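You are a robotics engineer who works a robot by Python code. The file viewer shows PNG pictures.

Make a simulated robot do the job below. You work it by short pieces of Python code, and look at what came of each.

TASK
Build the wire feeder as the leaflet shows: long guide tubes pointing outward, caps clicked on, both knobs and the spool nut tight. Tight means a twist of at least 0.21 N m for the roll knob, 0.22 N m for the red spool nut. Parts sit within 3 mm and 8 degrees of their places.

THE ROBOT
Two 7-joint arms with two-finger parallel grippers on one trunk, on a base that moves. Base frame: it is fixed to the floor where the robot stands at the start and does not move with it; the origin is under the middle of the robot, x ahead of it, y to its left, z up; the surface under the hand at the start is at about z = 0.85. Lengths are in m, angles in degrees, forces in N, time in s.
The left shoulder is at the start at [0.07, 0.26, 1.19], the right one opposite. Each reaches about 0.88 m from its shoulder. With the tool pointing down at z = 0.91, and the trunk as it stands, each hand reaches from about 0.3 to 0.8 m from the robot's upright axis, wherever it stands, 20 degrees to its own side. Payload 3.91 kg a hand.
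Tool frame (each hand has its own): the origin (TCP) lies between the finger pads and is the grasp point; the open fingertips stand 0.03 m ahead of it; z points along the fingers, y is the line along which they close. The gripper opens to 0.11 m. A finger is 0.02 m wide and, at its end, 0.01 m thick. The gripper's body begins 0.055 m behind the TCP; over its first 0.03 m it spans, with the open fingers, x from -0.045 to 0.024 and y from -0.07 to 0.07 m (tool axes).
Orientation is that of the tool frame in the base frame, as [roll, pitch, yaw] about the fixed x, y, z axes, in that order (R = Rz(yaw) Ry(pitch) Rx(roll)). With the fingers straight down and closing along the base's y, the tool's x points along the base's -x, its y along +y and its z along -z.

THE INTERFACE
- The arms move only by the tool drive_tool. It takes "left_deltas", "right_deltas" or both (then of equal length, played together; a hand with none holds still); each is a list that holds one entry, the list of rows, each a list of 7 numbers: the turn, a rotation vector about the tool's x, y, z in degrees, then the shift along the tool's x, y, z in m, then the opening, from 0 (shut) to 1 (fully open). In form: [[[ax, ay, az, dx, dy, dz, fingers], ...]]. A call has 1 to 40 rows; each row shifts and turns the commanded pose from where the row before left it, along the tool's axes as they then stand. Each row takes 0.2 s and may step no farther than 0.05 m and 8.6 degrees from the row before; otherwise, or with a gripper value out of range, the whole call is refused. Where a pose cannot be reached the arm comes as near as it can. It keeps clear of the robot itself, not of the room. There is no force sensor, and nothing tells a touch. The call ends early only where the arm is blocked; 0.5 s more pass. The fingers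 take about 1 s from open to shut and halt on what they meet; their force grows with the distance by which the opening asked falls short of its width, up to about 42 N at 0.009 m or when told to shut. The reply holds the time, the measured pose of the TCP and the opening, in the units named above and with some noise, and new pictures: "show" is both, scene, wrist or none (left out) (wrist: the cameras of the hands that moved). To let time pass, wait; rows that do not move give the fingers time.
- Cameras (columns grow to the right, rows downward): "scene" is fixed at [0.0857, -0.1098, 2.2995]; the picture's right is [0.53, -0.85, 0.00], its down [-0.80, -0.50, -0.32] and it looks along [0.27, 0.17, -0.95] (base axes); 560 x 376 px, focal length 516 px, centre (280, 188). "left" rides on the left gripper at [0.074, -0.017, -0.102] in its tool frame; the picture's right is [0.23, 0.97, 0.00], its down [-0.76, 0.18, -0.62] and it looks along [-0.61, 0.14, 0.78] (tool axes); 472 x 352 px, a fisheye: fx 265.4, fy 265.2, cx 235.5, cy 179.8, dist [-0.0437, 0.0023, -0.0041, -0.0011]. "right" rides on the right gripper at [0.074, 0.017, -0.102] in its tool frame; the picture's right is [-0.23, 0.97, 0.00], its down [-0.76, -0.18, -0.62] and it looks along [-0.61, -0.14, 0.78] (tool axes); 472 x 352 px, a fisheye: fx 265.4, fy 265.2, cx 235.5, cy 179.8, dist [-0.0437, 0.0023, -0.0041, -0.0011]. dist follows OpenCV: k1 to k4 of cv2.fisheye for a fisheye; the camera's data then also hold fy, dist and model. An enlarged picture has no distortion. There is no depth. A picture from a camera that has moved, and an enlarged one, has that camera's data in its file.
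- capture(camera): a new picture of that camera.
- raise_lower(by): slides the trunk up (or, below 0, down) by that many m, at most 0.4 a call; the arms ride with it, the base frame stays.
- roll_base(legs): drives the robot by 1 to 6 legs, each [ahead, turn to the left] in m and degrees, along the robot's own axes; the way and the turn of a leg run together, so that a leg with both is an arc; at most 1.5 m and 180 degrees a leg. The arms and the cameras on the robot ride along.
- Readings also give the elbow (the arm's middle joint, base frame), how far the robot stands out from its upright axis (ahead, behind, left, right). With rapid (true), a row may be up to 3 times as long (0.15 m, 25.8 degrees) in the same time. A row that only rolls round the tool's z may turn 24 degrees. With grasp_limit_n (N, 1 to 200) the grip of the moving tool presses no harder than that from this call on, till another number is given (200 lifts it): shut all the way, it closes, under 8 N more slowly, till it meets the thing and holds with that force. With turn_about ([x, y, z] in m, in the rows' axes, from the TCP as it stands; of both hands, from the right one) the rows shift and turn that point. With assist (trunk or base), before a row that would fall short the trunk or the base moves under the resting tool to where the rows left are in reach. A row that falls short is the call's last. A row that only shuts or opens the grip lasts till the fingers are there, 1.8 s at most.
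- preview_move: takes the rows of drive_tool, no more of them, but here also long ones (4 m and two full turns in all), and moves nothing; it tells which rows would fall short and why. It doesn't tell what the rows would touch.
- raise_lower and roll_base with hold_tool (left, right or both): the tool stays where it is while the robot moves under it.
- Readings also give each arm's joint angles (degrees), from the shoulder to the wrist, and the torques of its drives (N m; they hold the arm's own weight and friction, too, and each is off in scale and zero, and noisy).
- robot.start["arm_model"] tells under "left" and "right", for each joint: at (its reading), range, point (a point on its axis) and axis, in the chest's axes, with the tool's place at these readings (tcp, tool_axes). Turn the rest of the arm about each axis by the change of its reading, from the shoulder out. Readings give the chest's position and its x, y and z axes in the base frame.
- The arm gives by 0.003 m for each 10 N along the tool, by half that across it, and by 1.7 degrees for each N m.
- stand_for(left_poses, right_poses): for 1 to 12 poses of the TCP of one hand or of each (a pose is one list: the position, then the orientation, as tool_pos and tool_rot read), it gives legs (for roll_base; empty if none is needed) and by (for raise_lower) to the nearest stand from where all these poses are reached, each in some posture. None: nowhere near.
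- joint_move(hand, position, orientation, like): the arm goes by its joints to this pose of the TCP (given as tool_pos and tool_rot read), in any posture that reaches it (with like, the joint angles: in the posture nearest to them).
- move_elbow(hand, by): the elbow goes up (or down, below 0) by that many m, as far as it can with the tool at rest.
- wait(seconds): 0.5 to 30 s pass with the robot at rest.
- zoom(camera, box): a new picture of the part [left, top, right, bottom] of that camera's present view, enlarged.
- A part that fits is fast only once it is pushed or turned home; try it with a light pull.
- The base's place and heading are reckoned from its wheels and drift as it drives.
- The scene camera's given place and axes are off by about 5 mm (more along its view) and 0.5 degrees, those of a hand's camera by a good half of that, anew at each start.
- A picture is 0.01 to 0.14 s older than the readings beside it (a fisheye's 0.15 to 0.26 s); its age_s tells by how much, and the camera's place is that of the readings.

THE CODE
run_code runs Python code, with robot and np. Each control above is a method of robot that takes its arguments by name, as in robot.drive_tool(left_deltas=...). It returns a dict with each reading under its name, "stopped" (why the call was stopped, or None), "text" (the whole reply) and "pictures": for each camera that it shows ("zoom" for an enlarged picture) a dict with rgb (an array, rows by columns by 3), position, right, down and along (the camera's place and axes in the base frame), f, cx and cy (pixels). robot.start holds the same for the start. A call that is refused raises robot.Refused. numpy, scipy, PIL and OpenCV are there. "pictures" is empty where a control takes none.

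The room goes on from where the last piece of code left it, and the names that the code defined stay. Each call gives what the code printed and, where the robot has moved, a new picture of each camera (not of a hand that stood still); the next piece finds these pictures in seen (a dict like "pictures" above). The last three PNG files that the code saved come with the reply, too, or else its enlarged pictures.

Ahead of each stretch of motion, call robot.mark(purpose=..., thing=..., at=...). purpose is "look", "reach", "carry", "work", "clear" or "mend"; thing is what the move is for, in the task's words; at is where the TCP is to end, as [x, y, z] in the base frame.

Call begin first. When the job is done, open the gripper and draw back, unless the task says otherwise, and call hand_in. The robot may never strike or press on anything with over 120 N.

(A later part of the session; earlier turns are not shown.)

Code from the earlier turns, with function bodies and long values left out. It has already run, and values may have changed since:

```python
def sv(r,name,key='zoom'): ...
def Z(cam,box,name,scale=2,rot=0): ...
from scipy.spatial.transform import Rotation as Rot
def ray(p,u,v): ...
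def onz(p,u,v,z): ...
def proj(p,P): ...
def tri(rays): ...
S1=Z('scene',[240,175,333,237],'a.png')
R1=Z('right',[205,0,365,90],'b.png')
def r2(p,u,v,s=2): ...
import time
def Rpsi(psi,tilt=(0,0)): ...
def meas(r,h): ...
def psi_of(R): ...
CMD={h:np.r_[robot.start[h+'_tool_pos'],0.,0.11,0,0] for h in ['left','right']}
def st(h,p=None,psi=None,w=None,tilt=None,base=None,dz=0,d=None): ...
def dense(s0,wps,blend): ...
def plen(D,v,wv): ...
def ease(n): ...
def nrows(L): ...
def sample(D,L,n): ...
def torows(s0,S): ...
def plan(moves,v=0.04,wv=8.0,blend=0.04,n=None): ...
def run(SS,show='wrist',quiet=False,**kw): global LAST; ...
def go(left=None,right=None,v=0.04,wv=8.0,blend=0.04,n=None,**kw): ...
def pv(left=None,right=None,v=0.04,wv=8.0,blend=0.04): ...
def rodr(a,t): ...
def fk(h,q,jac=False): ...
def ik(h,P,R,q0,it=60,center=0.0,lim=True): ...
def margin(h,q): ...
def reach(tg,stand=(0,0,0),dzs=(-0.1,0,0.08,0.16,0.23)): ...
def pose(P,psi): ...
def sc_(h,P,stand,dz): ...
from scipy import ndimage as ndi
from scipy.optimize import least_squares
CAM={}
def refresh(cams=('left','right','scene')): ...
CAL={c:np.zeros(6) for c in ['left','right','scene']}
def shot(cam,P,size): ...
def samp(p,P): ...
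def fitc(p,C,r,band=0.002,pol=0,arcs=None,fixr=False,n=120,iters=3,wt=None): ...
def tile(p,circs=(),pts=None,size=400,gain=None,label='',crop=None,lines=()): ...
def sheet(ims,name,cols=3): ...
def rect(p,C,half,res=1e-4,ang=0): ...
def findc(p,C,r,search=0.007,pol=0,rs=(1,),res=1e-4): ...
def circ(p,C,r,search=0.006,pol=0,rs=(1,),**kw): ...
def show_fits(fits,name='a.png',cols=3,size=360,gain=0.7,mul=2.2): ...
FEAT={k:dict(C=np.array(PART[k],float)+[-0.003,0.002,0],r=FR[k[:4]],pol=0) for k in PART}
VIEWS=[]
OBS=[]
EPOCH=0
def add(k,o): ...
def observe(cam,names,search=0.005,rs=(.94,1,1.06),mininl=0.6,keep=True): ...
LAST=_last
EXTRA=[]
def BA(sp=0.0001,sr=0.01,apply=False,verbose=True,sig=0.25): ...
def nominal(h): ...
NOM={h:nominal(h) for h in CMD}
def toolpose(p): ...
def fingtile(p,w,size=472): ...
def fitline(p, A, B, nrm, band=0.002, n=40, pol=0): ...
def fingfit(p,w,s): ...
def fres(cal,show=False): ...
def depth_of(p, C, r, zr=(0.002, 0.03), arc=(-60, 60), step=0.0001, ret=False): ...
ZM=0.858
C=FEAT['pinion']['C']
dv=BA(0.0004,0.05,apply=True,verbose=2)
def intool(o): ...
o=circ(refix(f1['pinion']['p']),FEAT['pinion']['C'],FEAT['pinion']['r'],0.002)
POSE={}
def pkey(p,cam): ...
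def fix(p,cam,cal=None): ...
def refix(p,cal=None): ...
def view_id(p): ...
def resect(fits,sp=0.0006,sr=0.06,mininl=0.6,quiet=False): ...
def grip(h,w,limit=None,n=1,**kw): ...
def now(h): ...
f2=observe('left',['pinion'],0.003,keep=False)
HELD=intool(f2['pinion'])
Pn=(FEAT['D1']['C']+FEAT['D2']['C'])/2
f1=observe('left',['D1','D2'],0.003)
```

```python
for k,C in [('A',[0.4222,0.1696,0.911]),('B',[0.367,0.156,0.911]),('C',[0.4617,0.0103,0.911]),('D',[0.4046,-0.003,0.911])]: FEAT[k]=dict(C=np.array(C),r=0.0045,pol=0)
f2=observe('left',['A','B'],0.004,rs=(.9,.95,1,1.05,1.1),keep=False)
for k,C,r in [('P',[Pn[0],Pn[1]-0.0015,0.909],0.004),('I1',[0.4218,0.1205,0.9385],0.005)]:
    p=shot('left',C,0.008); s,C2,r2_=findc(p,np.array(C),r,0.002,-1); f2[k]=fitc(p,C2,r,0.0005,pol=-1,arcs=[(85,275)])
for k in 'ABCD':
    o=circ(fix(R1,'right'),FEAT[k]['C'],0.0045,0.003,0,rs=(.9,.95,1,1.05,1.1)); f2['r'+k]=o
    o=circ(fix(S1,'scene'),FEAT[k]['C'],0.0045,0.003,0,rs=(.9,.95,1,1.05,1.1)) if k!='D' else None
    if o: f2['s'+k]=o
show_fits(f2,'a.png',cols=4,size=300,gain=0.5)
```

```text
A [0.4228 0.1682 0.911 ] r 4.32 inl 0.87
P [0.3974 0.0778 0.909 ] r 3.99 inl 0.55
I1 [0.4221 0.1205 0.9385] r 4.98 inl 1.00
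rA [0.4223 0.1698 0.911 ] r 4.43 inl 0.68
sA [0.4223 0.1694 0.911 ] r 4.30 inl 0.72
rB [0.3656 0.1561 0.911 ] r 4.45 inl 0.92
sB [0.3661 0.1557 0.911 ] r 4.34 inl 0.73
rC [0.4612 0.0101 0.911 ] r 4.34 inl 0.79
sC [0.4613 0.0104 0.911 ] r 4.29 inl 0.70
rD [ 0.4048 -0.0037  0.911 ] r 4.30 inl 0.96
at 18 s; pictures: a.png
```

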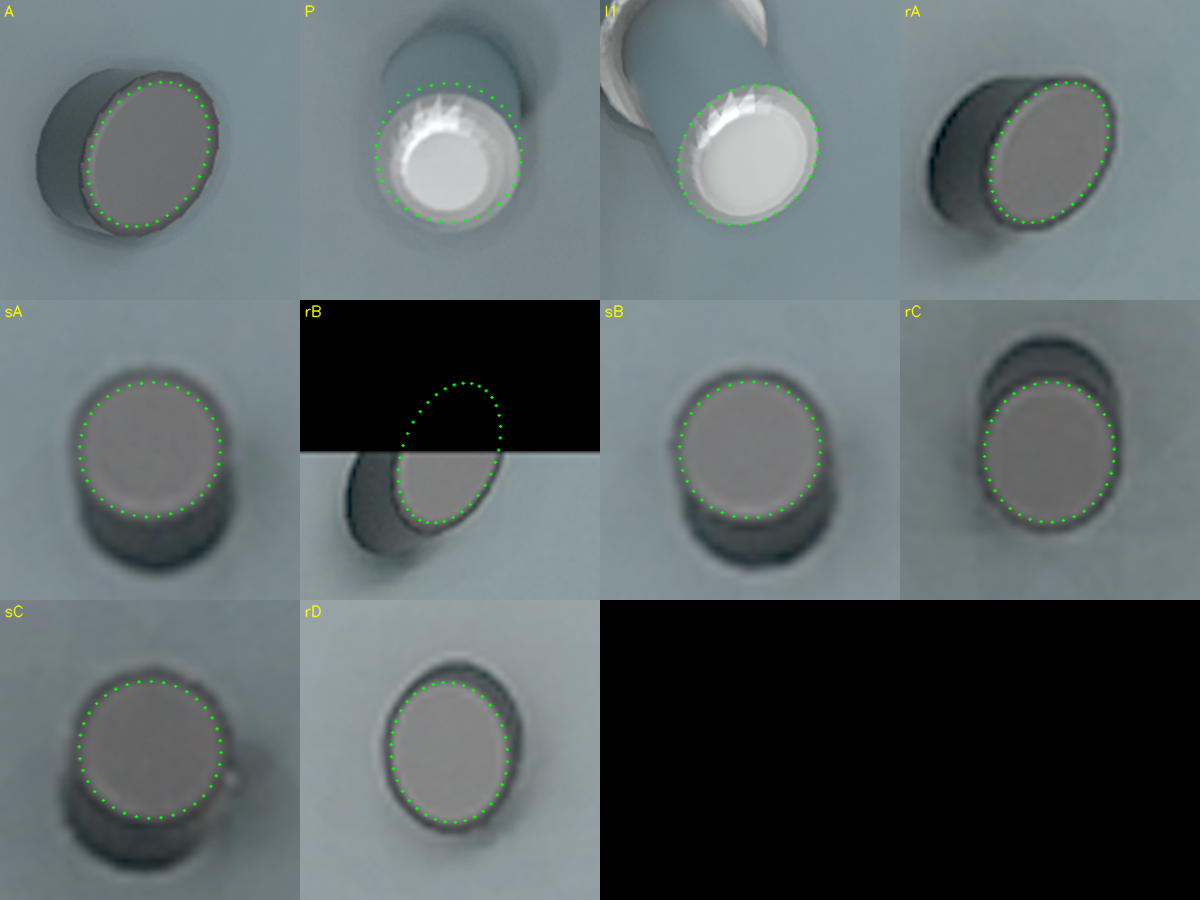

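```python
FEAT['I1'].update(C=np.array([0.4218,0.1215,0.9385]),r=0.005,pol=-1); FEAT['I2'].update(C=np.array([0.439,0.0515,0.9385]),r=0.005,pol=-1); FEAT['P'].update(C=np.array([Pn[0],Pn[1],0.909]),r=0.004,pol=-1)
OBS[:]=[x for x in OBS if x['k'] not in('I1','I2','P')]
f2['P']=fitc(f2['P']['p'],f2['P']['C']+[0,-0.0005,0],0.004,0.0004,pol=-1)
for k in ['I1','I2','P']:
    for nm,p in [('r',fix(R1,'right')),('s',fix(S1,'scene'))]:
        f2[nm+k]=fitc(p,FEAT[k]['C']+[0,0.0004,0],FEAT[k]['r'],0.0007,pol=-1,arcs=[(80,280)],fixr=True)
show_fits({k:f2[k] for k in ['P','rP','sP','rI1','sI1','rI2','sI2']},'a.png',cols=4,size=300,gain=0.5)
for k in ['A','rA','sA','sB','rC','sC','rD']: add(k[-1],f2[k])
add('I1',f2['I1']); add('P',f2['P'])
import inspect
STRUCT=[]
def BA(sp=0.0005,sr=0.06,apply=True,verbose=1,sig=0.25,only=None):
    O=[x for x in OBS if only is None or only(x)]
    names=sorted({x['k'] for x in O}); ni={k:i for i,k in enumerate(names)}; cams=['left','right','scene']
    vs=sorted({x['v'] for x in O}); V=[VIEWS[i] for i in vs]; nv=len(V); X0=np.array([FEAT[k]['C'] for k in names])
    ov=np.array([vs.index(x['v']) for x in O]); ok=np.array([ni[x['k']] for x in O]); od=np.array([x['d'] for x in O])
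    vc=np.array([cams.index(v['cam']) for v in V]); vp=np.array([v['pos'] for v in V]); vR=np.array([v['R'] for v in V])
    sg=np.array([sig/(3000 if VIEWS[x['v']]['cam']=='scene' else 1500)*(3 if x['k'].startswith('cap') else 1)*x.get('s',1) for x in O])
    e1=np.cross(od,[0,1,0.]); e1/=np.linalg.norm(e1,axis=1)[:,None]; e2=np.cross(od,e1)
    ps=np.array([[np.radians(.3)]*3+[.003]*3]*2+[[np.radians(.5)]*3+[.005,.005,.01]])
    pv_=np.array([np.r_[[np.radians(sr)]*3,[sp]*3] if v['epoch']==0 else np.r_[np.radians([sr,sr,2]),0.02,0.02,sp] for v in V])
    def un(x): return x[:18].reshape(3,6)*1e-3,x[18:18+6*nv].reshape(nv,6)*1e-3,X0+x[18+6*nv:].reshape(-1,3)*1e-3
    def f(x,parts=False):
        cal,dv,X=un(x); k=cal[vc]
        pos=vp+np.einsum('nij,nj->ni',vR,k[:,3:])+dv[:,3:]; R=Rot.from_rotvec(dv[:,:3]).as_matrix()@vR@Rot.from_rotvec(k[:,:3]).as_matrix()
        d=np.einsum('nji,nj->ni',R[ov],X[ok]-pos[ov]); L=np.linalg.norm(d,axis=1); d=d/L[:,None]
        e=np.c_[(d*e1).sum(1),(d*e2).sum(1)]
        if parts: return e*L[:,None]*1e3
        e=e/sg[:,None]; n=np.linalg.norm(e,axis=1)+1e-9; e=e*(np.sqrt(4*np.log1p(n*n/4))/n)[:,None]
        ex=[g(dict(zip(cams,cal))) for g in EXTRA]+[g(dict(zip(names,X))) for g in STRUCT]
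        return np.concatenate([e.ravel(),(cal/ps).ravel(),(dv/pv_).ravel(),((X-X0)/0.02).ravel()]+ex)
    x0=np.r_[np.concatenate([CAL[c] for c in cams])*1e3,np.array([v.get('dv',np.zeros(6)) for v in V]).ravel()*1e3,np.zeros(X0.size)]
    o=least_squares(f,x0,method='lm',max_nfev=30*len(x0)); cal,dv,X=un(o.x); sd=np.sqrt(np.diag(np.linalg.inv(o.jac.T@o.jac))); e=f(o.x,True)
    if verbose:
        print('cost %.1f n %d rms mm %.3f'%(2*o.cost,2*len(O)-X0.size,np.sqrt((e**2).mean())))
        for i,c in enumerate(cams): print(c,'rot deg',np.round(np.degrees(cal[i,:3]),3),'+-',np.round(np.degrees(sd[6*i:6*i+3]*1e-3),3),'mm',np.round(cal[i,3:]*1e3,2),'+-',np.round(sd[6*i+3:6*i+6],2))
        print('big:',[(x['v'],x['k'],round(float(np.hypot(*q)),2)) for x,q in zip(O,e) if np.hypot(*q)>0.15])
    if apply:
        for i,c in enumerate(cams): CAL[c]=cal[i].copy()
        for v,d in zip(V,dv): v['dv']=d
        for k in names:
            rs=[x['rr']*np.linalg.norm(X[ni[k]]-VIEWS[x['v']]['pos']-VIEWS[x['v']]['dv'][3:]-VIEWS[x['v']]['R']@CAL[VIEWS[x['v']]['cam']][3:]) for x in O if x['k']==k]
            FEAT[k]['C']=X[ni[k]].copy(); FEAT[k]['r']=float(np.median(rs)); FEAT[k]['sd']=sd[18+6*nv+3*ni[k]:][:3]
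            if verbose>1: print(k.ljust(7),np.round(X[ni[k]]*1e3,2),'+-',np.round(FEAT[k]['sd'],2),'r',np.round(np.array(rs)*1e3,2))
    return np.round(np.c_[vs,np.degrees(dv[:,:3]),dv[:,3:]*1e3],2)
def s1(X):
    return np.r_[(X['D1'][2]-X['D2'][2])/5e-5,[(X[k][2]-X['A'][2])/5e-5 for k in 'BCD'],(X['P']-(X['D1']+X['D2'])/2)[:2]/5e-5,(X['gearA'][2]-X['gearB'][2])/1e-4,(X['gearA'][2]-X['pinion'][2])/1e-4,[(X[k][2]-X['steelB'][2])/1e-4 for k in('steelA','blueA','blueB')],(X['knobA'][2]-X['knobB'][2])/1e-4,(X['capA'][2]-X['capB'][2])/1e-4]
STRUCT[:]=[s1]
print(BA(verbose=2))
print('D1D2',np.linalg.norm(FEAT['D1']['C']-FEAT['D2']['C']))
```

```text
P [0.3976 0.0773 0.909 ] r 3.99 inl 0.86
rP [0.3969 0.0781 0.909 ] r 4.00 inl 0.46
sP [0.3959 0.0786 0.909 ] r 4.00 inl 0.59
rI1 [0.4219 0.1217 0.9385] r 5.00 inl 0.34
sI1 [0.4208 0.1214 0.9385] r 5.00 inl 0.39
rI2 [0.4388 0.0521 0.9385] r 5.00 inl 0.76
sI2 [0.4389 0.0513 0.9385] r 5.00 inl 0.42
cost 50.5 n 55 rms mm 0.029
left rot deg [ 0.061 -0.205 -0.056] +- [0.068 0.063 0.038] mm [ 2.96 -1.82  0.93] +- [0.19 0.36 0.56]
right rot deg [-0.048 -0.2   -0.231] +- [0.108 0.094 0.054] mm [ 1.17 -0.09  1.28] +- [0.31 0.43 0.54]
scene rot deg [ 0.012 -0.093 -0.359] +- [0.099 0.109 0.075] mm [-4.3  -1.35 -5.  ] +- [2.36 2.06 1.9 ]
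big: []
A       [422.28 168.95 911.62] +- [0.35 0.37 0.8 ] r [4.3  4.41 4.31]
B       [365.95 155.26 911.62] +- [0.34 0.36 0.8 ] r [4.34]
C       [461.17   9.76 911.62] +- [0.42 0.45 0.8 ] r [4.33 4.29]
D       [404.85  -4.   911.62] +- [0.38 0.46 0.8 ] r [4.29]
D1      [388.62 113.5  943.27] +- [0.32 0.36 0.64] r [2.97 3.07 2.99 2.97 2.97]
D2      [405.69  43.59 943.27] +- [0.34 0.38 0.64] r [2.98 3.   2.96 2.97]
I1      [421.87 121.41 938.54] +- [ 6.9   3.28 18.49] r [4.98]
P       [397.15  78.54 910.18] +- [0.33 0.37 0.68] r [3.96]
blueA   [294.16 559.46 870.68] +- [0.39 0.44 0.65] r [5.96]
blueB   [222.96 521.68 870.68] +- [0.4  0.43 0.65] r [5.96]
brake   [ 655.38 -170.13  858.35] +- [2.57 0.91 5.76] r [8.14 8.06]
capA    [424.38 441.31 868.53] +- [0.34 0.35 0.66] r [9.   8.99 8.99 9.  ]
capB    [284.81 404.05 868.5 ] +- [0.32 0.37 0.66] r [9.01 9.03 9.   8.99]
gearA   [457.54 546.6  866.63] +- [0.36 0.42 0.65] r [5.26 5.27 5.27]
gearB   [295.64 473.43 866.6 ] +- [0.32 0.35 0.65] r [5.26 5.31 5.26 5.26]
knobA   [484.31 472.8  882.26] +- [0.36 0.37 0.65] r [4.31 4.31 4.37 4.27 4.3 ]
knobB   [245.29 446.92 882.26] +- [0.37 0.39 0.66] r [4.42]
nut     [ 726.34 -129.85  866.08] +- [11.81  1.25 16.13] r [4.46]
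pinion  [354.84 431.64 866.65] +- [0.3  0.34 0.64] r [4.25 4.18 4.27 4.22 4.26]
post    [364.03 286.81 970.59] +- [0.29 0.34 0.64] r [2.99 2.95]
spool   [ 475.79 -138.37  903.29] +- [0.65 0.72 1.92] r [8.14 8.2 ]
steelA  [370.05 573.58 870.68] +- [0.35 0.43 0.65] r [5.97 5.92 5.93]
steelB  [395.2  477.57 870.68] +- [0.32 0.36 0.65] r [5.97 5.87 5.98 5.95 5.98 5.99]
[[ 0.    0.02 -0.05 -0.02  0.57  0.03 -0.09]
 [ 1.   -0.03  0.02 -0.   -0.2  -0.26 -0.02]
 [ 2.   -0.02  0.04  0.03 -0.23 -0.06  0.73]
 [ 3.   -0.01 -0.01  0.02  0.16 -0.19 -0.29]
 [ 4.    0.05 -0.08 -0.05  0.73  0.58 -0.6 ]
 [ 5.   -0.01  0.01 -0.   -0.11 -0.09  0.  ]
 [ 6.   -0.   -0.    0.01 -0.02  0.04  0.02]
 [ 7.    0.   -0.03 -0.01 -1.03 -0.61  0.5 ]
 [ 8.   -0.04  0.14  0.04  0.3  -0.19 -0.15]
 [ 9.    0.    0.01  0.02 -0.17  0.78 -0.09]]
D1D2 0.07196502406338681
at 18 s; pictures: a.png
```

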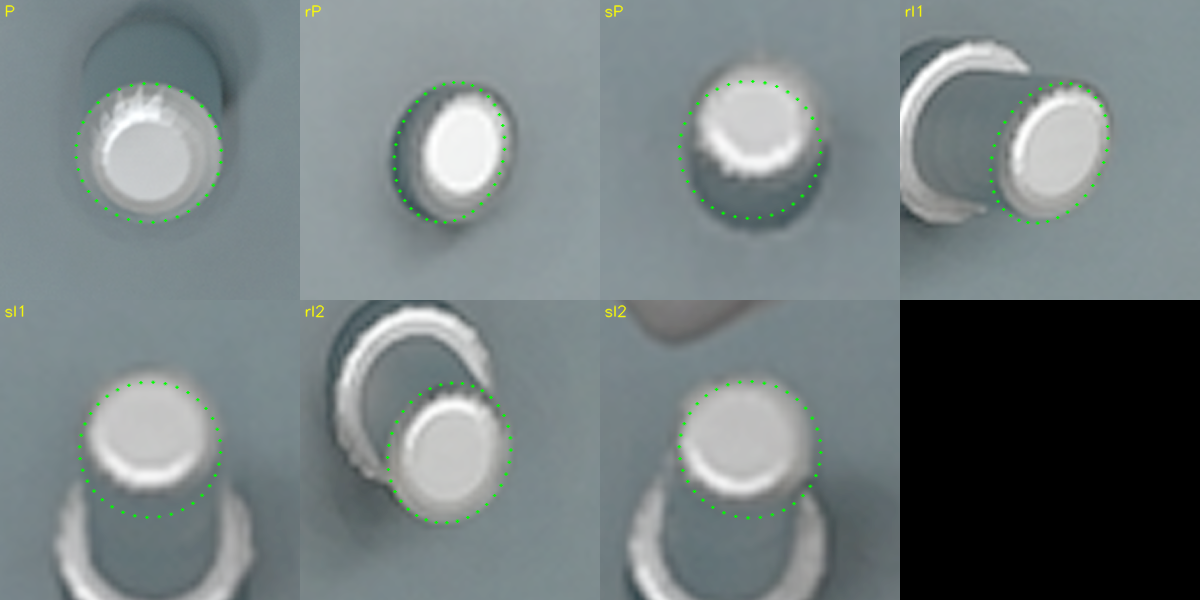

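```python
def vtool(i):
    v=VIEWS[i]; t,Rm=NOM[v['cam']]; R=Rot.from_rotvec(v['dv'][:3])*Rot.from_matrix(v['R']); Rt=R*Rm.inv(); return v['pos']+v['dv'][3:]-Rt.apply(t),Rt
def setpose(cam):
    p=fix(CAM[cam],cam); v=VIEWS[view_id(p)]; POSE[p['key']]=(v['pos']+v['dv'][3:],Rot.from_rotvec(v['dv'][:3]).as_matrix()@v['R'])
setpose('left')
for k,r_ in [('P',0.00396),('A',0.005),('D1',0.005),('I1',0.008)]:
    p=shot('left',FEAT[k]['C']-[0,0,0.015],0.02); print(k,FEAT[k]['C'][2],depth_of(p,FEAT[k]['C'],r_,zr=(0.003,0.05),arc=(-40,40)))
def held(h,zt,r,xy=(0,0),pol=0,search=0.002,**kw):
    t,Rt=now(h); C=t+Rt.apply([xy[0],xy[1],zt]); p=shot(h,C,r+0.005); o=circ(p,C,r,search,pol,**kw); o['T']=intool(o); return o
zt=vtool(8)[0][2]-FEAT['pinion']['C'][2]
o=held('left',zt,0.00425); print('held',o['T']*1e3,o['r'],o['inl']); HELD=o['T']
t,Rt=now('left'); print('tool',t,'err',(t-CMD['left'][:3])*1e3,'part',o['C'],'to target',(FEAT['P']['C']-o['C'])*1e3)
```

```text
P 0.9101756892090084 [(np.float64(8.6), 1.4), (np.float64(11.1), 1.1), (np.float64(10.5), 1.1), (np.float64(13.2), 0.9)]
A 0.91162391843542 [(np.float64(11.1), 6.5), (np.float64(9.6), 0.6), (np.float64(15.7), 0.5), (np.float64(14.9), 0.4)]
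D1 0.9432748914889727 [(np.float64(8.0), 5.0), (np.float64(10.7), 4.8), (np.float64(13.6), 4.3), (np.float64(42.5), 4.2)]
I1 0.9385415385505583 [(np.float64(23.6), 11.2), (np.float64(21.2), 8.7), (np.float64(22.4), 6.8), (np.float64(17.2), 1.5)]
held [ 0.5766  0.0924 23.0709] 0.004282157556149085 0.9583333333333334
tool [0.3982 0.0789 0.99  ] err [ 0.8943 -0.1717  0.0232] part [0.3982 0.0796 0.967 ] to target [ -1.0898  -1.0393 -56.7794]
at 18 s; pictures: 143_zoom.png, 144_zoom.png, 145_zoom.png
```

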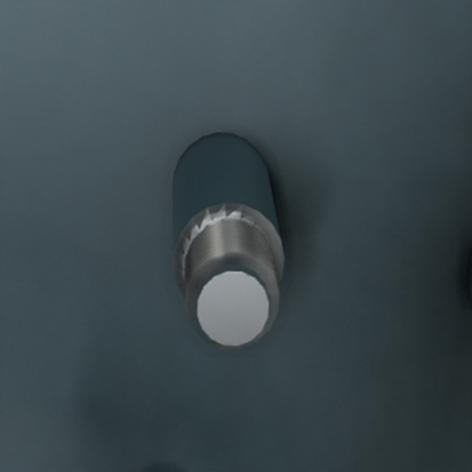

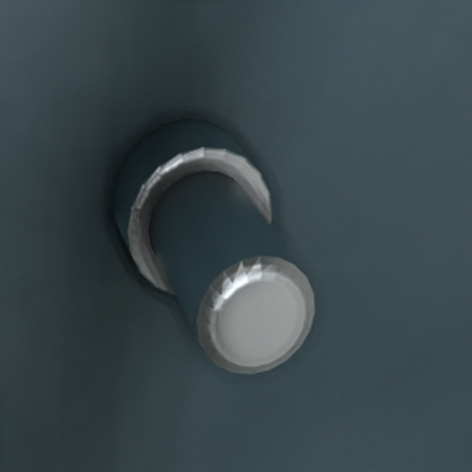

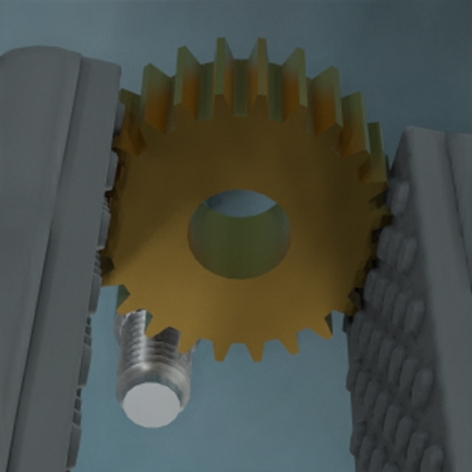

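```python
ZB=0.9006
def off(h,H,tgt):
    t,Rt=now(h); c=t+Rt.apply(H); d=np.array(tgt[:2])-c[:2]; print('part',np.round(c*1e3,2),'to go',np.round(d*1e3,2)); return d
d=off('left',HELD,FEAT['P']['C'])
r=go(left=[st('left',d=d,dz=-0.02),st('left',d=d,dz=0.9475-CMD['left'][2])],v=0.02,blend=0.01)
refresh(['left'])
f1=observe('left',['D1','A','B','I1','D2','C'],0.002,rs=(1,)); show_fits(f1,'a.png',cols=6,size=200); resect(f1)
d=off('left',HELD,FEAT['P']['C'])
B1=fix(Z('left',[170,70,300,200],'b.png'),'left')
```

```text
part [398.24  79.58 966.96] to go [-1.09 -1.04]
left n 4 pos [0.396  0.0772 0.9476] err mm [-0.2 -0.8  0.1] rot err [-0.1  0.2 -0.1] psi -76.2 w 0.0224 
   q [92.4, 7.7, -115.1, 115.9, -66.7, -8.5, 119.9] tq [30.84, -1.55, 7.02, 0.29, 0.0, -0.04, 0.03]
D1 [0.3886 0.1147 0.9433] r 2.88 inl 0.93
A [0.4217 0.1684 0.9116] r 4.71 inl 0.83
I1 [0.4209 0.1223 0.9385] r 4.84 inl 0.86
D2 [0.4049 0.0456 0.9433] r 2.84 inl 0.42
C [0.4601 0.0111 0.9116] r 4.06 inl 0.33
resect {'D1': 0.06, 'A': 0.08, 'I1': 0.04} d [0.04 0.01 0.06] [-0.76 -0.25  3.46]
   tool [396.73  76.86 951.15] - cmd [ 0.51 -1.17  3.65] rot [-0.11  0.18 -0.17]
part [396.7   77.52 928.08] to go [0.45 1.02]
at 19 s; pictures: scene, left, a.png, b.png
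```

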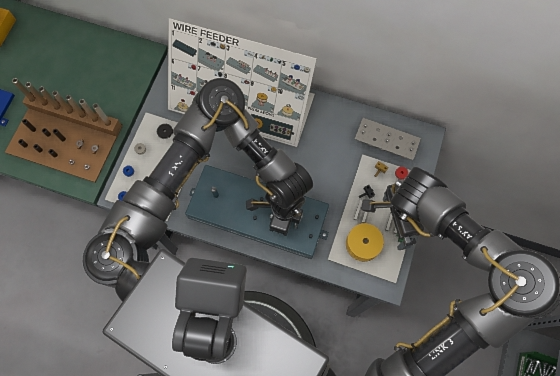

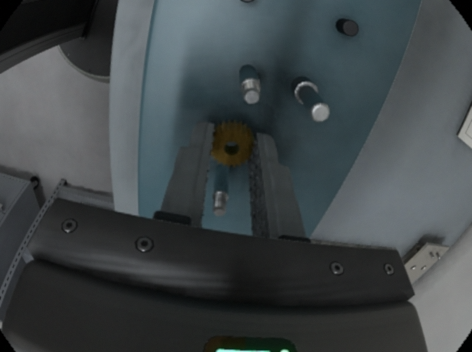

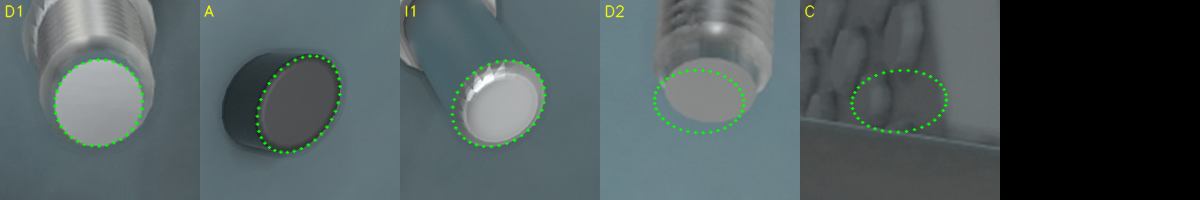

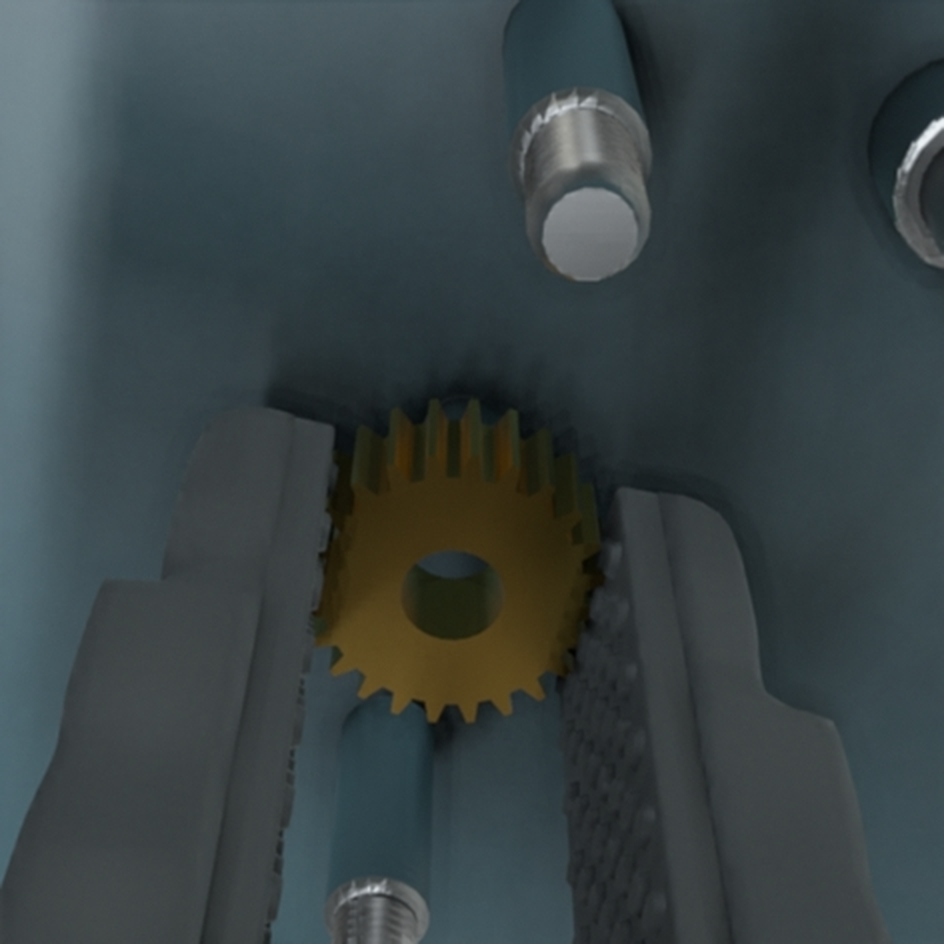

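```python
print(CAM['left']['position'],CAM['left']['age_s'])
time.sleep(0.6); refresh(['left']); print(CAM['left']['position'],CAM['left']['age_s'])
vbad=len(VIEWS)-1; OBS[:]=[x for x in OBS if x['v']!=vbad]
def settle(h=None):
    global LAST
    LAST=robot.wait(seconds=0.5)
    if h: refresh([h])
settle('left'); print(CAM['left']['position'],CAM['left']['age_s'],LAST['clock'],LAST['left_tool_pos'])
f1=observe('left',['D1','A','I1','D2'],0.002,rs=(1,)); show_fits(f1,'a.png',cols=6,size=200); resect(f1)
d=off('left',HELD,FEAT['P']['C'])
```

```text
[0.3625 0.1445 1.0501] 0.188
[0.3625 0.1445 1.0501] 0.188
[0.3626 0.1443 1.0504] 0.196 19.1 [0.396, 0.0771, 0.9479]
D1 [0.3893 0.1136 0.9433] r 2.98 inl 0.93
A [0.423  0.1686 0.9116] r 4.64 inl 0.62
I1 [0.4227 0.1214 0.9385] r 5.00 inl 0.86
D2 [0.4064 0.0433 0.9433] r 2.98 inl 0.93
resect {'D1': 0.08, 'A': 0.12, 'I1': 0.12, 'D2': 0.06} d [0.17 0.02 0.06] [-0.76 -0.29  0.21]
   tool [396.87  76.83 948.08] - cmd [ 0.64 -1.2   0.58] rot [-0.17  0.29 -0.15]
part [396.86  77.54 925.01] to go [0.29 1.  ]
at 19 s; pictures: scene, a.png
```

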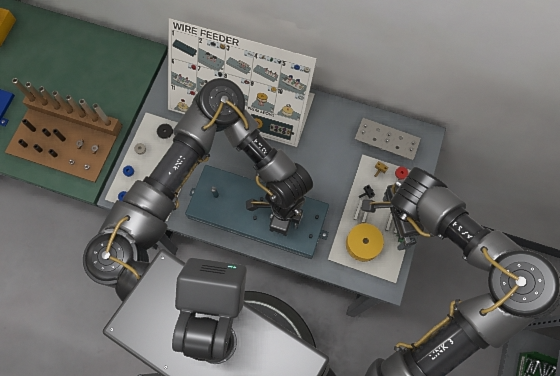

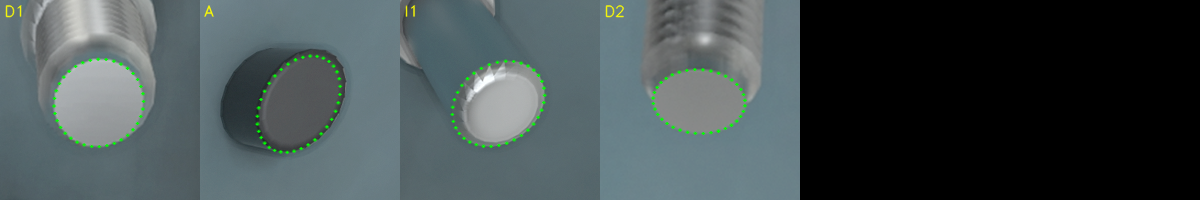

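```python
def go(left=None,right=None,v=0.04,wv=8.0,blend=0.04,n=None,hold=2,**kw):
    mv={h:w for h,w in [('left',left),('right',right)] if w is not None}
    SS=plan(mv,v,wv,blend,n); SS={h:np.vstack([S]+[S[-1:]]*hold) for h,S in SS.items()}
    r=run(SS,**kw)
    for h in mv: CAM[h]=r['pictures'][h] if h in r['pictures'] else robot.capture(camera=h)['pictures'][h]
    return r
def grip(h,w,limit=None,n=2,**kw):
    if limit: kw['grasp_limit_n']=limit
    r=run({h:np.array([st(h,w=w)]*n)},**kw); CAM[h]=r['pictures'][h]; return r
def observe(cam,names,search=0.002,rs=(1,),mininl=0.6,keep=False,fixr=True):
    fits={}
    for k in names:
        F=FEAT[k]; uv=proj(fix(CAM[cam],cam),F['C'])[0]; H,W=CAM[cam]['rgb'].shape[:2]
        if not(4<uv[0]<W-4 and 4<uv[1]<H-4): continue
        p=shot(cam,F['C'],F['r']+search+0.003)
        if p is None: continue
        try:
            s,C2,r2_=findc(p,F['C'],F['r'],search,F['pol'],rs); o=fitc(p,C2,r2_,band=0.0003,pol=F['pol'],fixr=fixr and len(rs)==1); o['score']=s
        except Exception as e: print(k,'fail',e); continue
        fits[k]=o
        if keep and o['inl']>=mininl: add(k,o)
    return fits
for k in 'ABCD': FEAT[k].update(r=0.0043,pol=-1)
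f1=observe('left',['D1','A','I1','D2'],keep=True); resect(f1); print({k:o['inl'] for k,o in f1.items()})
d=off('left',HELD,FEAT['P']['C'])
r=go(left=[st('left',d=d,dz=-0.003)],n=2)
f1=observe('left',['D1','A','I1','D2'],keep=True); show_fits(f1,'a.png',cols=6,size=200); resect(f1)
d=off('left',HELD,FEAT['P']['C'])
```

```text
resect {'D1': 0.04, 'A': 0.06, 'I1': 0.06, 'D2': 0.03} d [ 0.06 -0.    0.02] [-0.65 -0.21 -0.19]
   tool [396.97  76.7  947.81] - cmd [ 0.74 -1.33  0.31] rot [-0.16  0.18 -0.11]
{'D1': 0.925, 'A': 0.7083333333333334, 'I1': 0.8333333333333334, 'D2': 0.9416666666666667}
part [396.97  77.37 924.74] to go [0.19 1.18]
left n 4 pos [0.3973 0.0786 0.9438] err mm [ 0.9 -0.6 -0.7] rot err [-0.2  0.1 -0.1] psi -76.2 w 0.0224 
   q [92.1, 7.8, -115.2, 115.8, -66.6, -8.8, 119.6] tq [30.12, -1.24, 6.93, -0.05, -0.12, 0.05, 0.0]
D1 [0.3888 0.1137 0.9433] r 2.97 inl 0.93
A [0.4224 0.1688 0.9116] r 4.30 inl 0.65
I1 [0.422  0.1214 0.9385] r 4.98 inl 0.88
D2 [0.4057 0.0437 0.9433] r 2.97 inl 0.94
resect {'D1': 0.06, 'A': 0.04, 'I1': 0.05, 'D2': 0.04} d [0.05 0.   0.07] [-0.2  -0.17  0.18]
   tool [397.2   77.49 945.04] - cmd [ 0.79 -1.72  0.54] rot [-0.21  0.15 -0.11]
part [397.22  78.15 921.98] to go [-0.07  0.4 ]
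at 20 s; pictures: scene, a.png
```

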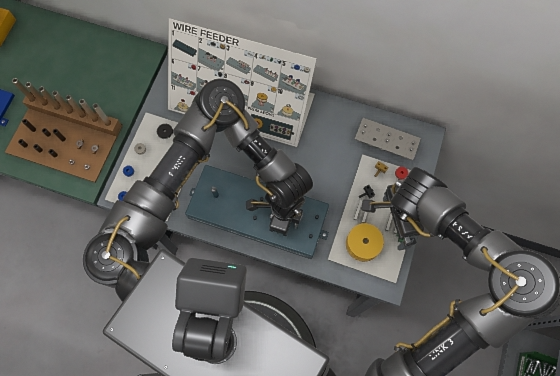

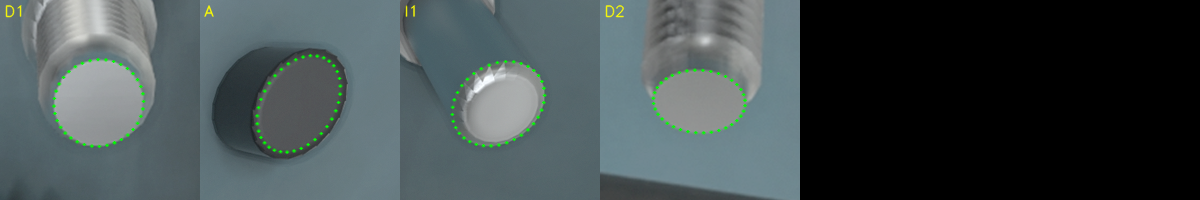

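```python
r=go(left=[st('left',d=d,dz=-0.0113)],n=4)
f1=observe('left',['D1','A','I1','D2'],keep=True); resect(f1)
d=off('left',HELD,FEAT['P']['C'])
o=held('left',HELD[2],0.00425); print('held',o['T']*1e3,o['r'],o['inl'])
B1=fix(Z('left',[190,105,280,185],'b.png'),'left')
```

```text
left n 6 pos [0.3974 0.0784 0.9333] err mm [ 1.1 -1.2  0.1] rot err [-0.1  0.2 -0.1] psi -76.2 w 0.0224 
   q [90.6, 7.7, -116.0, 114.5, -66.2, -9.9, 118.5] tq [30.08, -1.55, 6.93, 0.21, -0.13, -0.04, 0.02]
resect {'D1': 0.04, 'I1': 0.03} d [-0.02  0.01  0.02] [-0.64 -0.91  0.54]
   tool [397.54  77.6  933.2 ] - cmd [ 1.2  -2.01 -0.  ] rot [-0.17  0.22 -0.16]
part [397.54  78.28 910.13] to go [-0.38  0.26]
held [ 0.5561  0.0894 23.0733] 0.004269102498340361 0.8
at 21 s; pictures: scene, left, b.png
```

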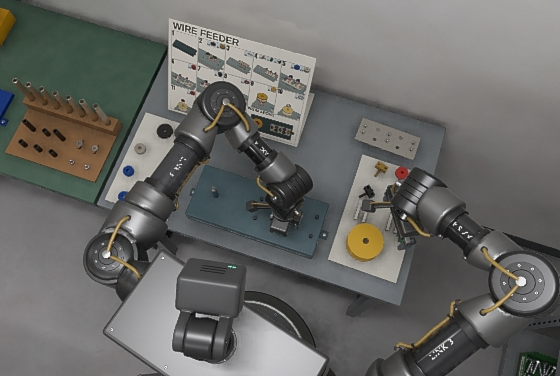

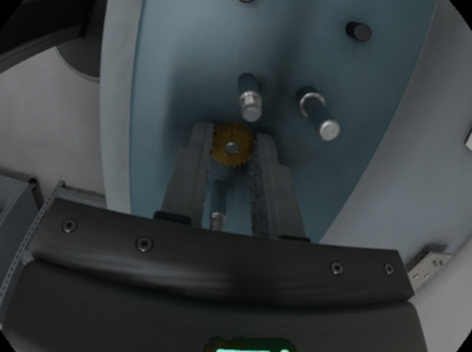

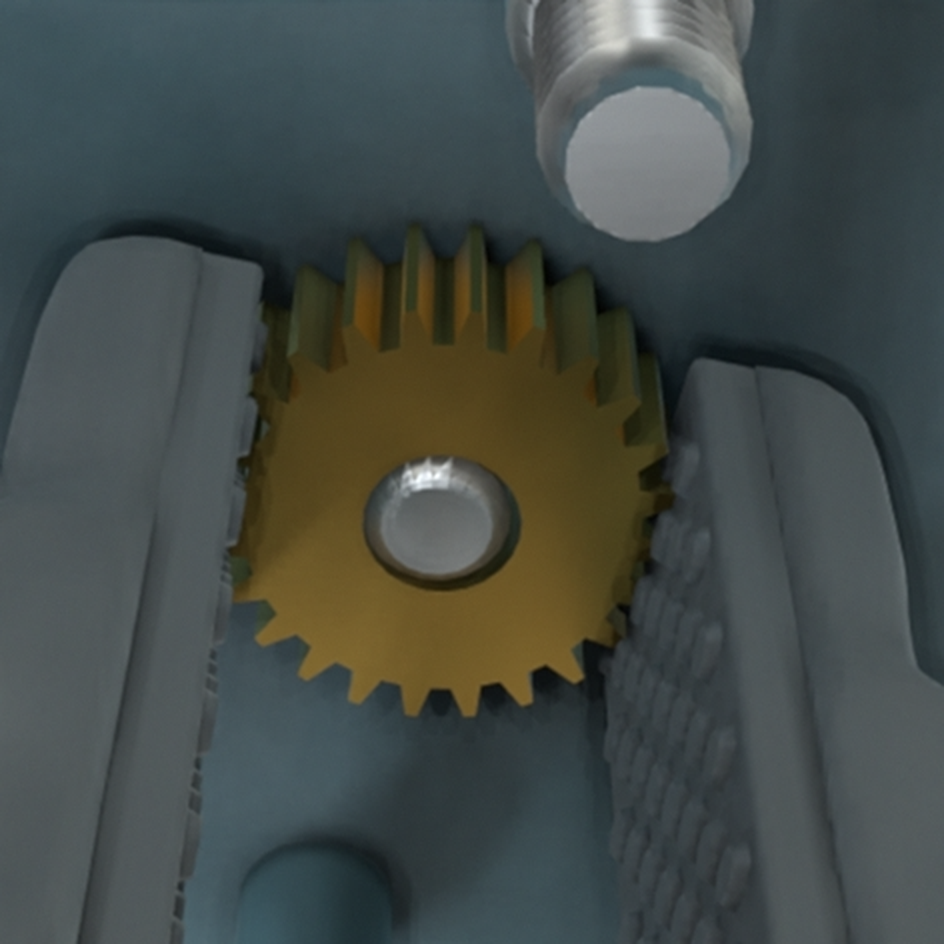

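```python
ZM=0.8566
robot.mark(purpose='clear',thing='brass pinion',at=list(CMD['left'][:3]))
r=grip('left',0.037,n=4)
f1=observe('left',['D1','A','I1','D2'],keep=True,mininl=0.5); resect(f1,mininl=0.5)
def phase(p,C,r,N,arcs=None,show=None):
    a=np.radians(np.arange(0,360,0.25)); rs=np.array([r-0.0003,r,r+0.0003])
    I=samp(p,C+rs[:,None,None]*np.c_[np.cos(a),np.sin(a),0*a][None]); top=np.nanmedian(samp(p,C+(r-0.003)*np.c_[np.cos(a),np.sin(a),0*a]),0)
    loc=ndi.gaussian_filter1d(np.nan_to_num(samp(p,C+(r-0.0025)*np.c_[np.cos(a),np.sin(a),0*a])),8,axis=0,mode='wrap')
    s=-np.linalg.norm(np.nan_to_num(I)-loc[None],axis=2).mean(0); s=s-ndi.uniform_filter1d(s,int(1440/N),mode='wrap')
    o=np.array(p['position'])-C; rel=(np.degrees(a)-np.degrees(np.arctan2(o[1],o[0])))%360
    out=[]
    for x,y in (arcs or [(150,210)]):
        m=((rel-x)%360)<(y-x); z=(s[m]*np.exp(1j*N*a[m])).sum(); out.append((np.degrees(np.angle(z))/N)%(360/N))
    return out   # base-frame angle of a tooth's middle
def teeth(C,ph,N,r): 
    a=np.radians(ph+np.arange(N)*360/N); return C+r*np.c_[np.cos(a),np.sin(a),0*a]
C=FEAT['P']['C'].copy(); C[2]=ZB+0.01
p=shot('left',C,0.016); o=circ(p,C,0.00425,0.001); print(o['C'],o['r'],o['inl'])
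ph=phase(p,o['C'],0.012,24,arcs=[(150,210),(120,240),(-30,30)]); print(ph)
sheet([tile(p,[(o['C'],o['r'])],pts=np.vstack([teeth(o['C'],ph[0],24,x) for x in (0.011,0.012,0.013)]),size=900,gain=0.6)],'a.png',1)
```

```text
left n 4 pos [0.3968 0.08   0.9332] err mm [0.5 0.4 0. ] rot err [-0.1  0.2 -0.1] psi -76.2 w 0.0371 
   q [90.6, 7.8, -116.0, 114.6, -66.2, -10.0, 118.5] tq [29.82, -1.87, 6.69, 0.09, -0.1, 0.02, 0.01]
resect {'D1': 0.07, 'A': 0.02, 'I1': 0.07} d [0.01 0.01 0.03] [ 0.99 -0.18 -0.42]
   tool [397.09  78.47 933.08] - cmd [ 0.75 -1.13 -0.12] rot [-0.19  0.27 -0.08]
[0.3969 0.0789 0.9106] 0.0039108620170109215 0.75
[np.float64(3.9791854283342007), np.float64(4.08567989504336), np.float64(3.194569406387171)]
at 23 s; pictures: scene, left, a.png
```

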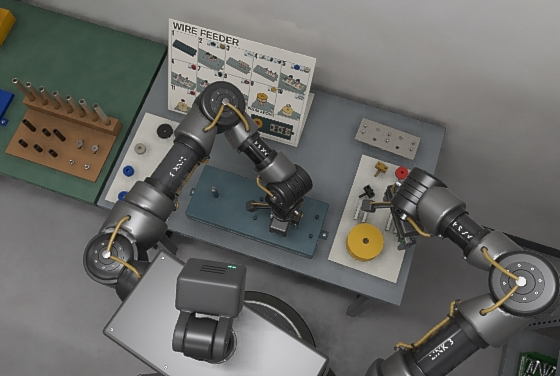

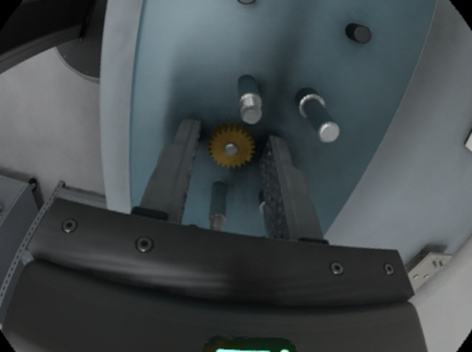

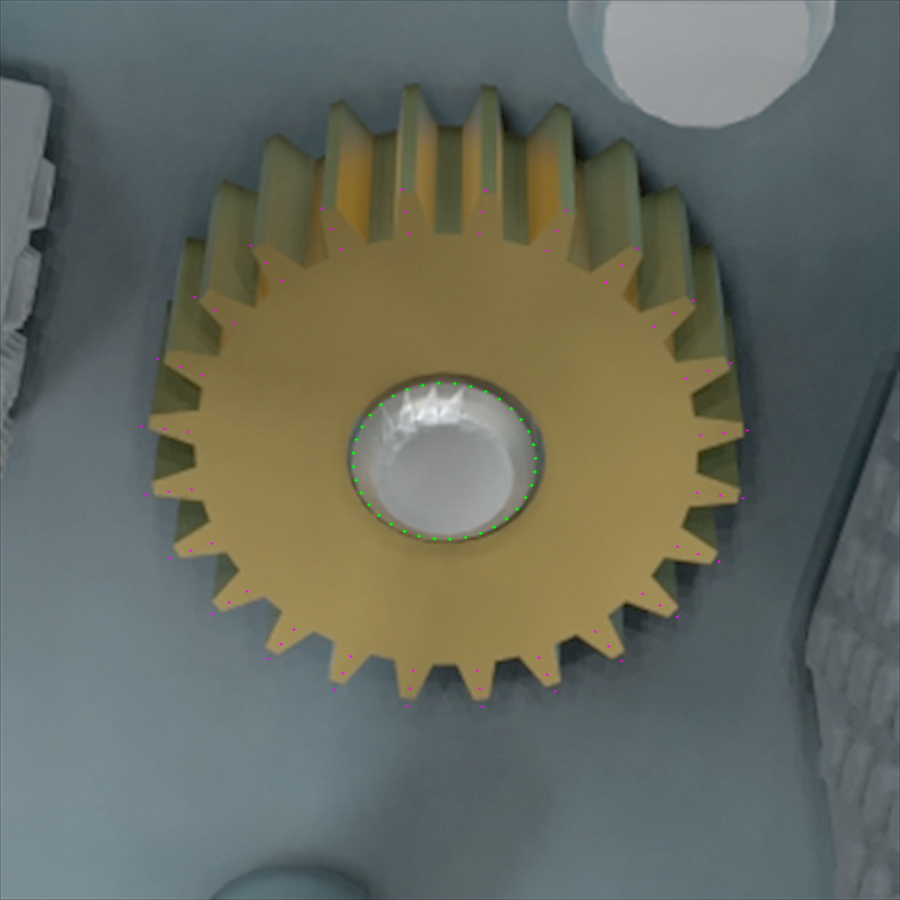

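```python
PHP=4.0
def pick_path(h,C,z,psi,w,zc=1.04,zpre=0.03):
    s=CMD[h]; w0=s[4]
    return [st(h,[s[0],s[1],max(s[2]+0.001,min(s[2]+0.05,zc))]),st(h,[s[0],s[1],zc]),st(h,[C[0],C[1],zc],psi,w),st(h,[C[0],C[1],z+zpre],psi,w)]
def chain(h,legs,hold=2,**kw):
    # legs: list of (waypoints, v); played as one call, slowing for the last leg
    s0=CMD[h].copy(); allw=[w for l,v in legs for w in l]; D=dense(s0,allw,kw.pop('blend',0.05)); d=np.diff(D,axis=0)
    end=D[-1,:3]; rem=np.linalg.norm(D[1:,:3]-end,axis=1); beg=np.linalg.norm(D[1:,:3]-D[0,:3],axis=1)
    v0,v1=legs[0][1],legs[-1][1]
    vv=np.minimum(np.minimum(0.045,v1+0.45*rem),v0+0.6*beg)
    L=np.r_[0,np.cumsum(np.maximum.reduce([np.linalg.norm(d[:,:3],axis=1)/vv,np.linalg.norm(d[:,[3,5,6]],axis=1)/8.0,np.abs(d[:,4])/0.03])+1e-9)]
    n=int(np.ceil(L[-1])); t=np.linspace(0,L[-1],n+1)[1:]; S=np.array([np.interp(t,L,D[:,k]) for k in range(7)]).T
    return np.vstack([S]+[S[-1:]]*hold)
def move(h,wps,v0=0.008,v1=0.004,blend=0.05,hold=2,preview=False,other=None,**kw):
    S=chain(h,[(wps[:-1],v0),(wps[-1:],v1)],hold=hold,blend=blend); SS={h:S}
    if other is not None:
        h2='left' if h=='right' else 'right'; SS[h2]=plan({h2:other},n=len(S)-hold)[h2]; SS[h2]=np.vstack([SS[h2]]+[SS[h2][-1:]]*hold)
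    txt=robot.preview_move(**{k+'_deltas':[torows(CMD[k],x)] for k,x in SS.items()})['text']
    if preview or 'every row is in reach' not in txt: print('NOT MOVED',len(S),txt); return None
    r=run(SS,**kw)
    for k in SS: CAM[k]=r['pictures'][k]
    return r
def over(h,C,z,psi,w=None,zc=1.04):
    s=CMD[h]; return [st(h,[s[0],s[1],zc]),st(h,[C[0],C[1],zc],psi,w),st(h,[C[0],C[1],z],psi,w)]
C=FEAT['gearB']['C']
robot.mark(purpose='reach',thing='black gear',at=[C[0],C[1],ZM+0.0325])
r=move('left',over('left',C,ZM+0.0325,-116.2,0.066))
if r:
    f1=observe('left',['gearB','knobB','steelB','blueA','blueB','steelA','capB','knobA'],0.003,keep=True); show_fits(f1,'a.png',cols=4,size=240); resect(f1)
    print(intool(circ(refix(f1['gearB']['p']),C,0.00526,0.002))*1e3)
```

```text
left n 22 pos [0.2959 0.4741 0.8885] err mm [ 0.3  0.7 -0.6] rot err [-0.   0.  -0.1] psi -116.2 w 0.0663 
   q [83.8, 78.4, -122.5, 122.1, -56.5, -20.6, 11.8] tq [13.33, -0.34, 5.37, 1.22, -0.03, 0.0, -0.03]
gearB [0.296  0.4735 0.8666] r 5.26 inl 0.97
knobB [0.2456 0.4472 0.8823] r 4.42 inl 0.57
steelB [0.3957 0.4779 0.8707] r 5.97 inl 0.98
blueB [0.2231 0.5221 0.8707] r 5.96 inl 1.00
capB [0.2858 0.4064 0.8685] r 9.01 inl 0.53
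resect {'gearB': 0.15, 'steelB': 0.08, 'blueB': 0.08} d [ 0.03 -0.09  0.  ] [-0.61 -0.45 -0.25]
   tool [296.19 472.53 888.47] - cmd [ 0.55 -0.9  -0.63] rot [-0.08  0.08 -0.05]
[ 0.3908 -0.8417 21.8707]
at 27 s; pictures: scene, left, a.png
```

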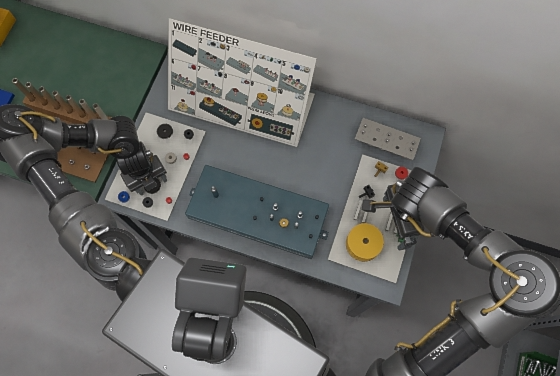

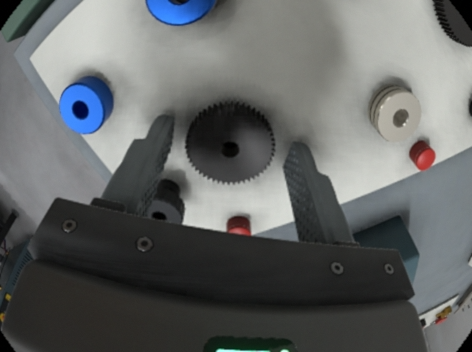

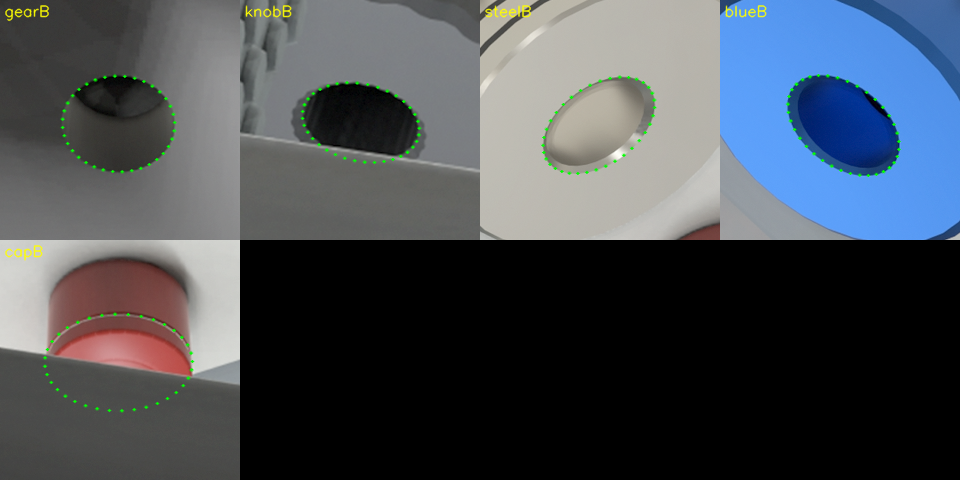

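```python
print(BA(verbose=1)[-6:])
r=grip('left',0.0,20,n=3)
f1=observe('left',['steelB','blueB'],0.002); t,Rt=resect(f1)
zt=t[2]-FEAT['gearB']['C'][2]
o=held('left',zt,0.00526); HELD=o['T']; print('held',HELD*1e3,o['r'],o['inl'])
p=shot('left',o['C'],0.027); ph=phase(p,o['C'],0.024,48,arcs=[(150,210),(135,225),(-30,30)]); print(ph,psi_of(Rt)); PHG=ph[1]-psi_of(Rt)
sheet([tile(p,[(o['C'],o['r'])],pts=np.vstack([teeth(o['C'],ph[1],48,x) for x in (0.023,0.024,0.025)]),size=900,gain=0.5)],'a.png',1)
```

```text
cost 76.2 n 87 rms mm 0.029
left rot deg [ 0.121 -0.151 -0.04 ] +- [0.058 0.051 0.035] mm [ 2.78 -1.63  1.2 ] +- [0.15 0.34 0.52]
right rot deg [-0.036 -0.211 -0.223] +- [0.1   0.083 0.052] mm [ 1.21 -0.03  1.51] +- [0.28 0.41 0.5 ]
scene rot deg [-0.021 -0.113 -0.348] +- [0.093 0.107 0.071] mm [-3.74 -2.23 -5.13] +- [2.31 1.89 1.65]
big: []
[[ 9.   -0.05  0.03 -0.02 -0.03  1.1  -0.17]
 [11.    0.05 -0.01 -0.01 -0.53  0.06 -0.26]
 [12.    0.04  0.    0.06 -0.08  0.08  0.13]
 [13.   -0.02 -0.01 -0.02 -0.58 -0.58  0.64]
 [14.   -0.02  0.01  0.05  1.15  0.08 -0.55]
 [15.   -0.   -0.04 -0.06 -0.28 -0.18 -0.09]]
left n 3 pos [0.2959 0.4744 0.8888] err mm [ 0.3  1.  -0.3] rot err [-0.  -0.1 -0.1] psi -116.2 w 0.0459 
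   q [83.8, 78.4, -122.4, 122.0, -56.6, -20.4, 11.7] tq [13.99, -0.19, 5.5, 1.51, 0.0, -0.15, 0.01]
resect {'steelB': 0.01, 'blueB': 0.01} d [ 0.   -0.02 -0.05] [-0.02  0.15 -0.59]
   tool [296.6  473.41 888.56] - cmd [ 0.96 -0.03 -0.54] rot [ 0.   -0.04 -0.  ]
held [-0.0142  0.0698 21.838 ] 0.0052708170096362195 0.9833333333333333
[np.float64(7.169471071395765), np.float64(7.16664108157967), np.float64(6.896231200819907)] -116.19631279831125
at 29 s; pictures: scene, left, a.png
```

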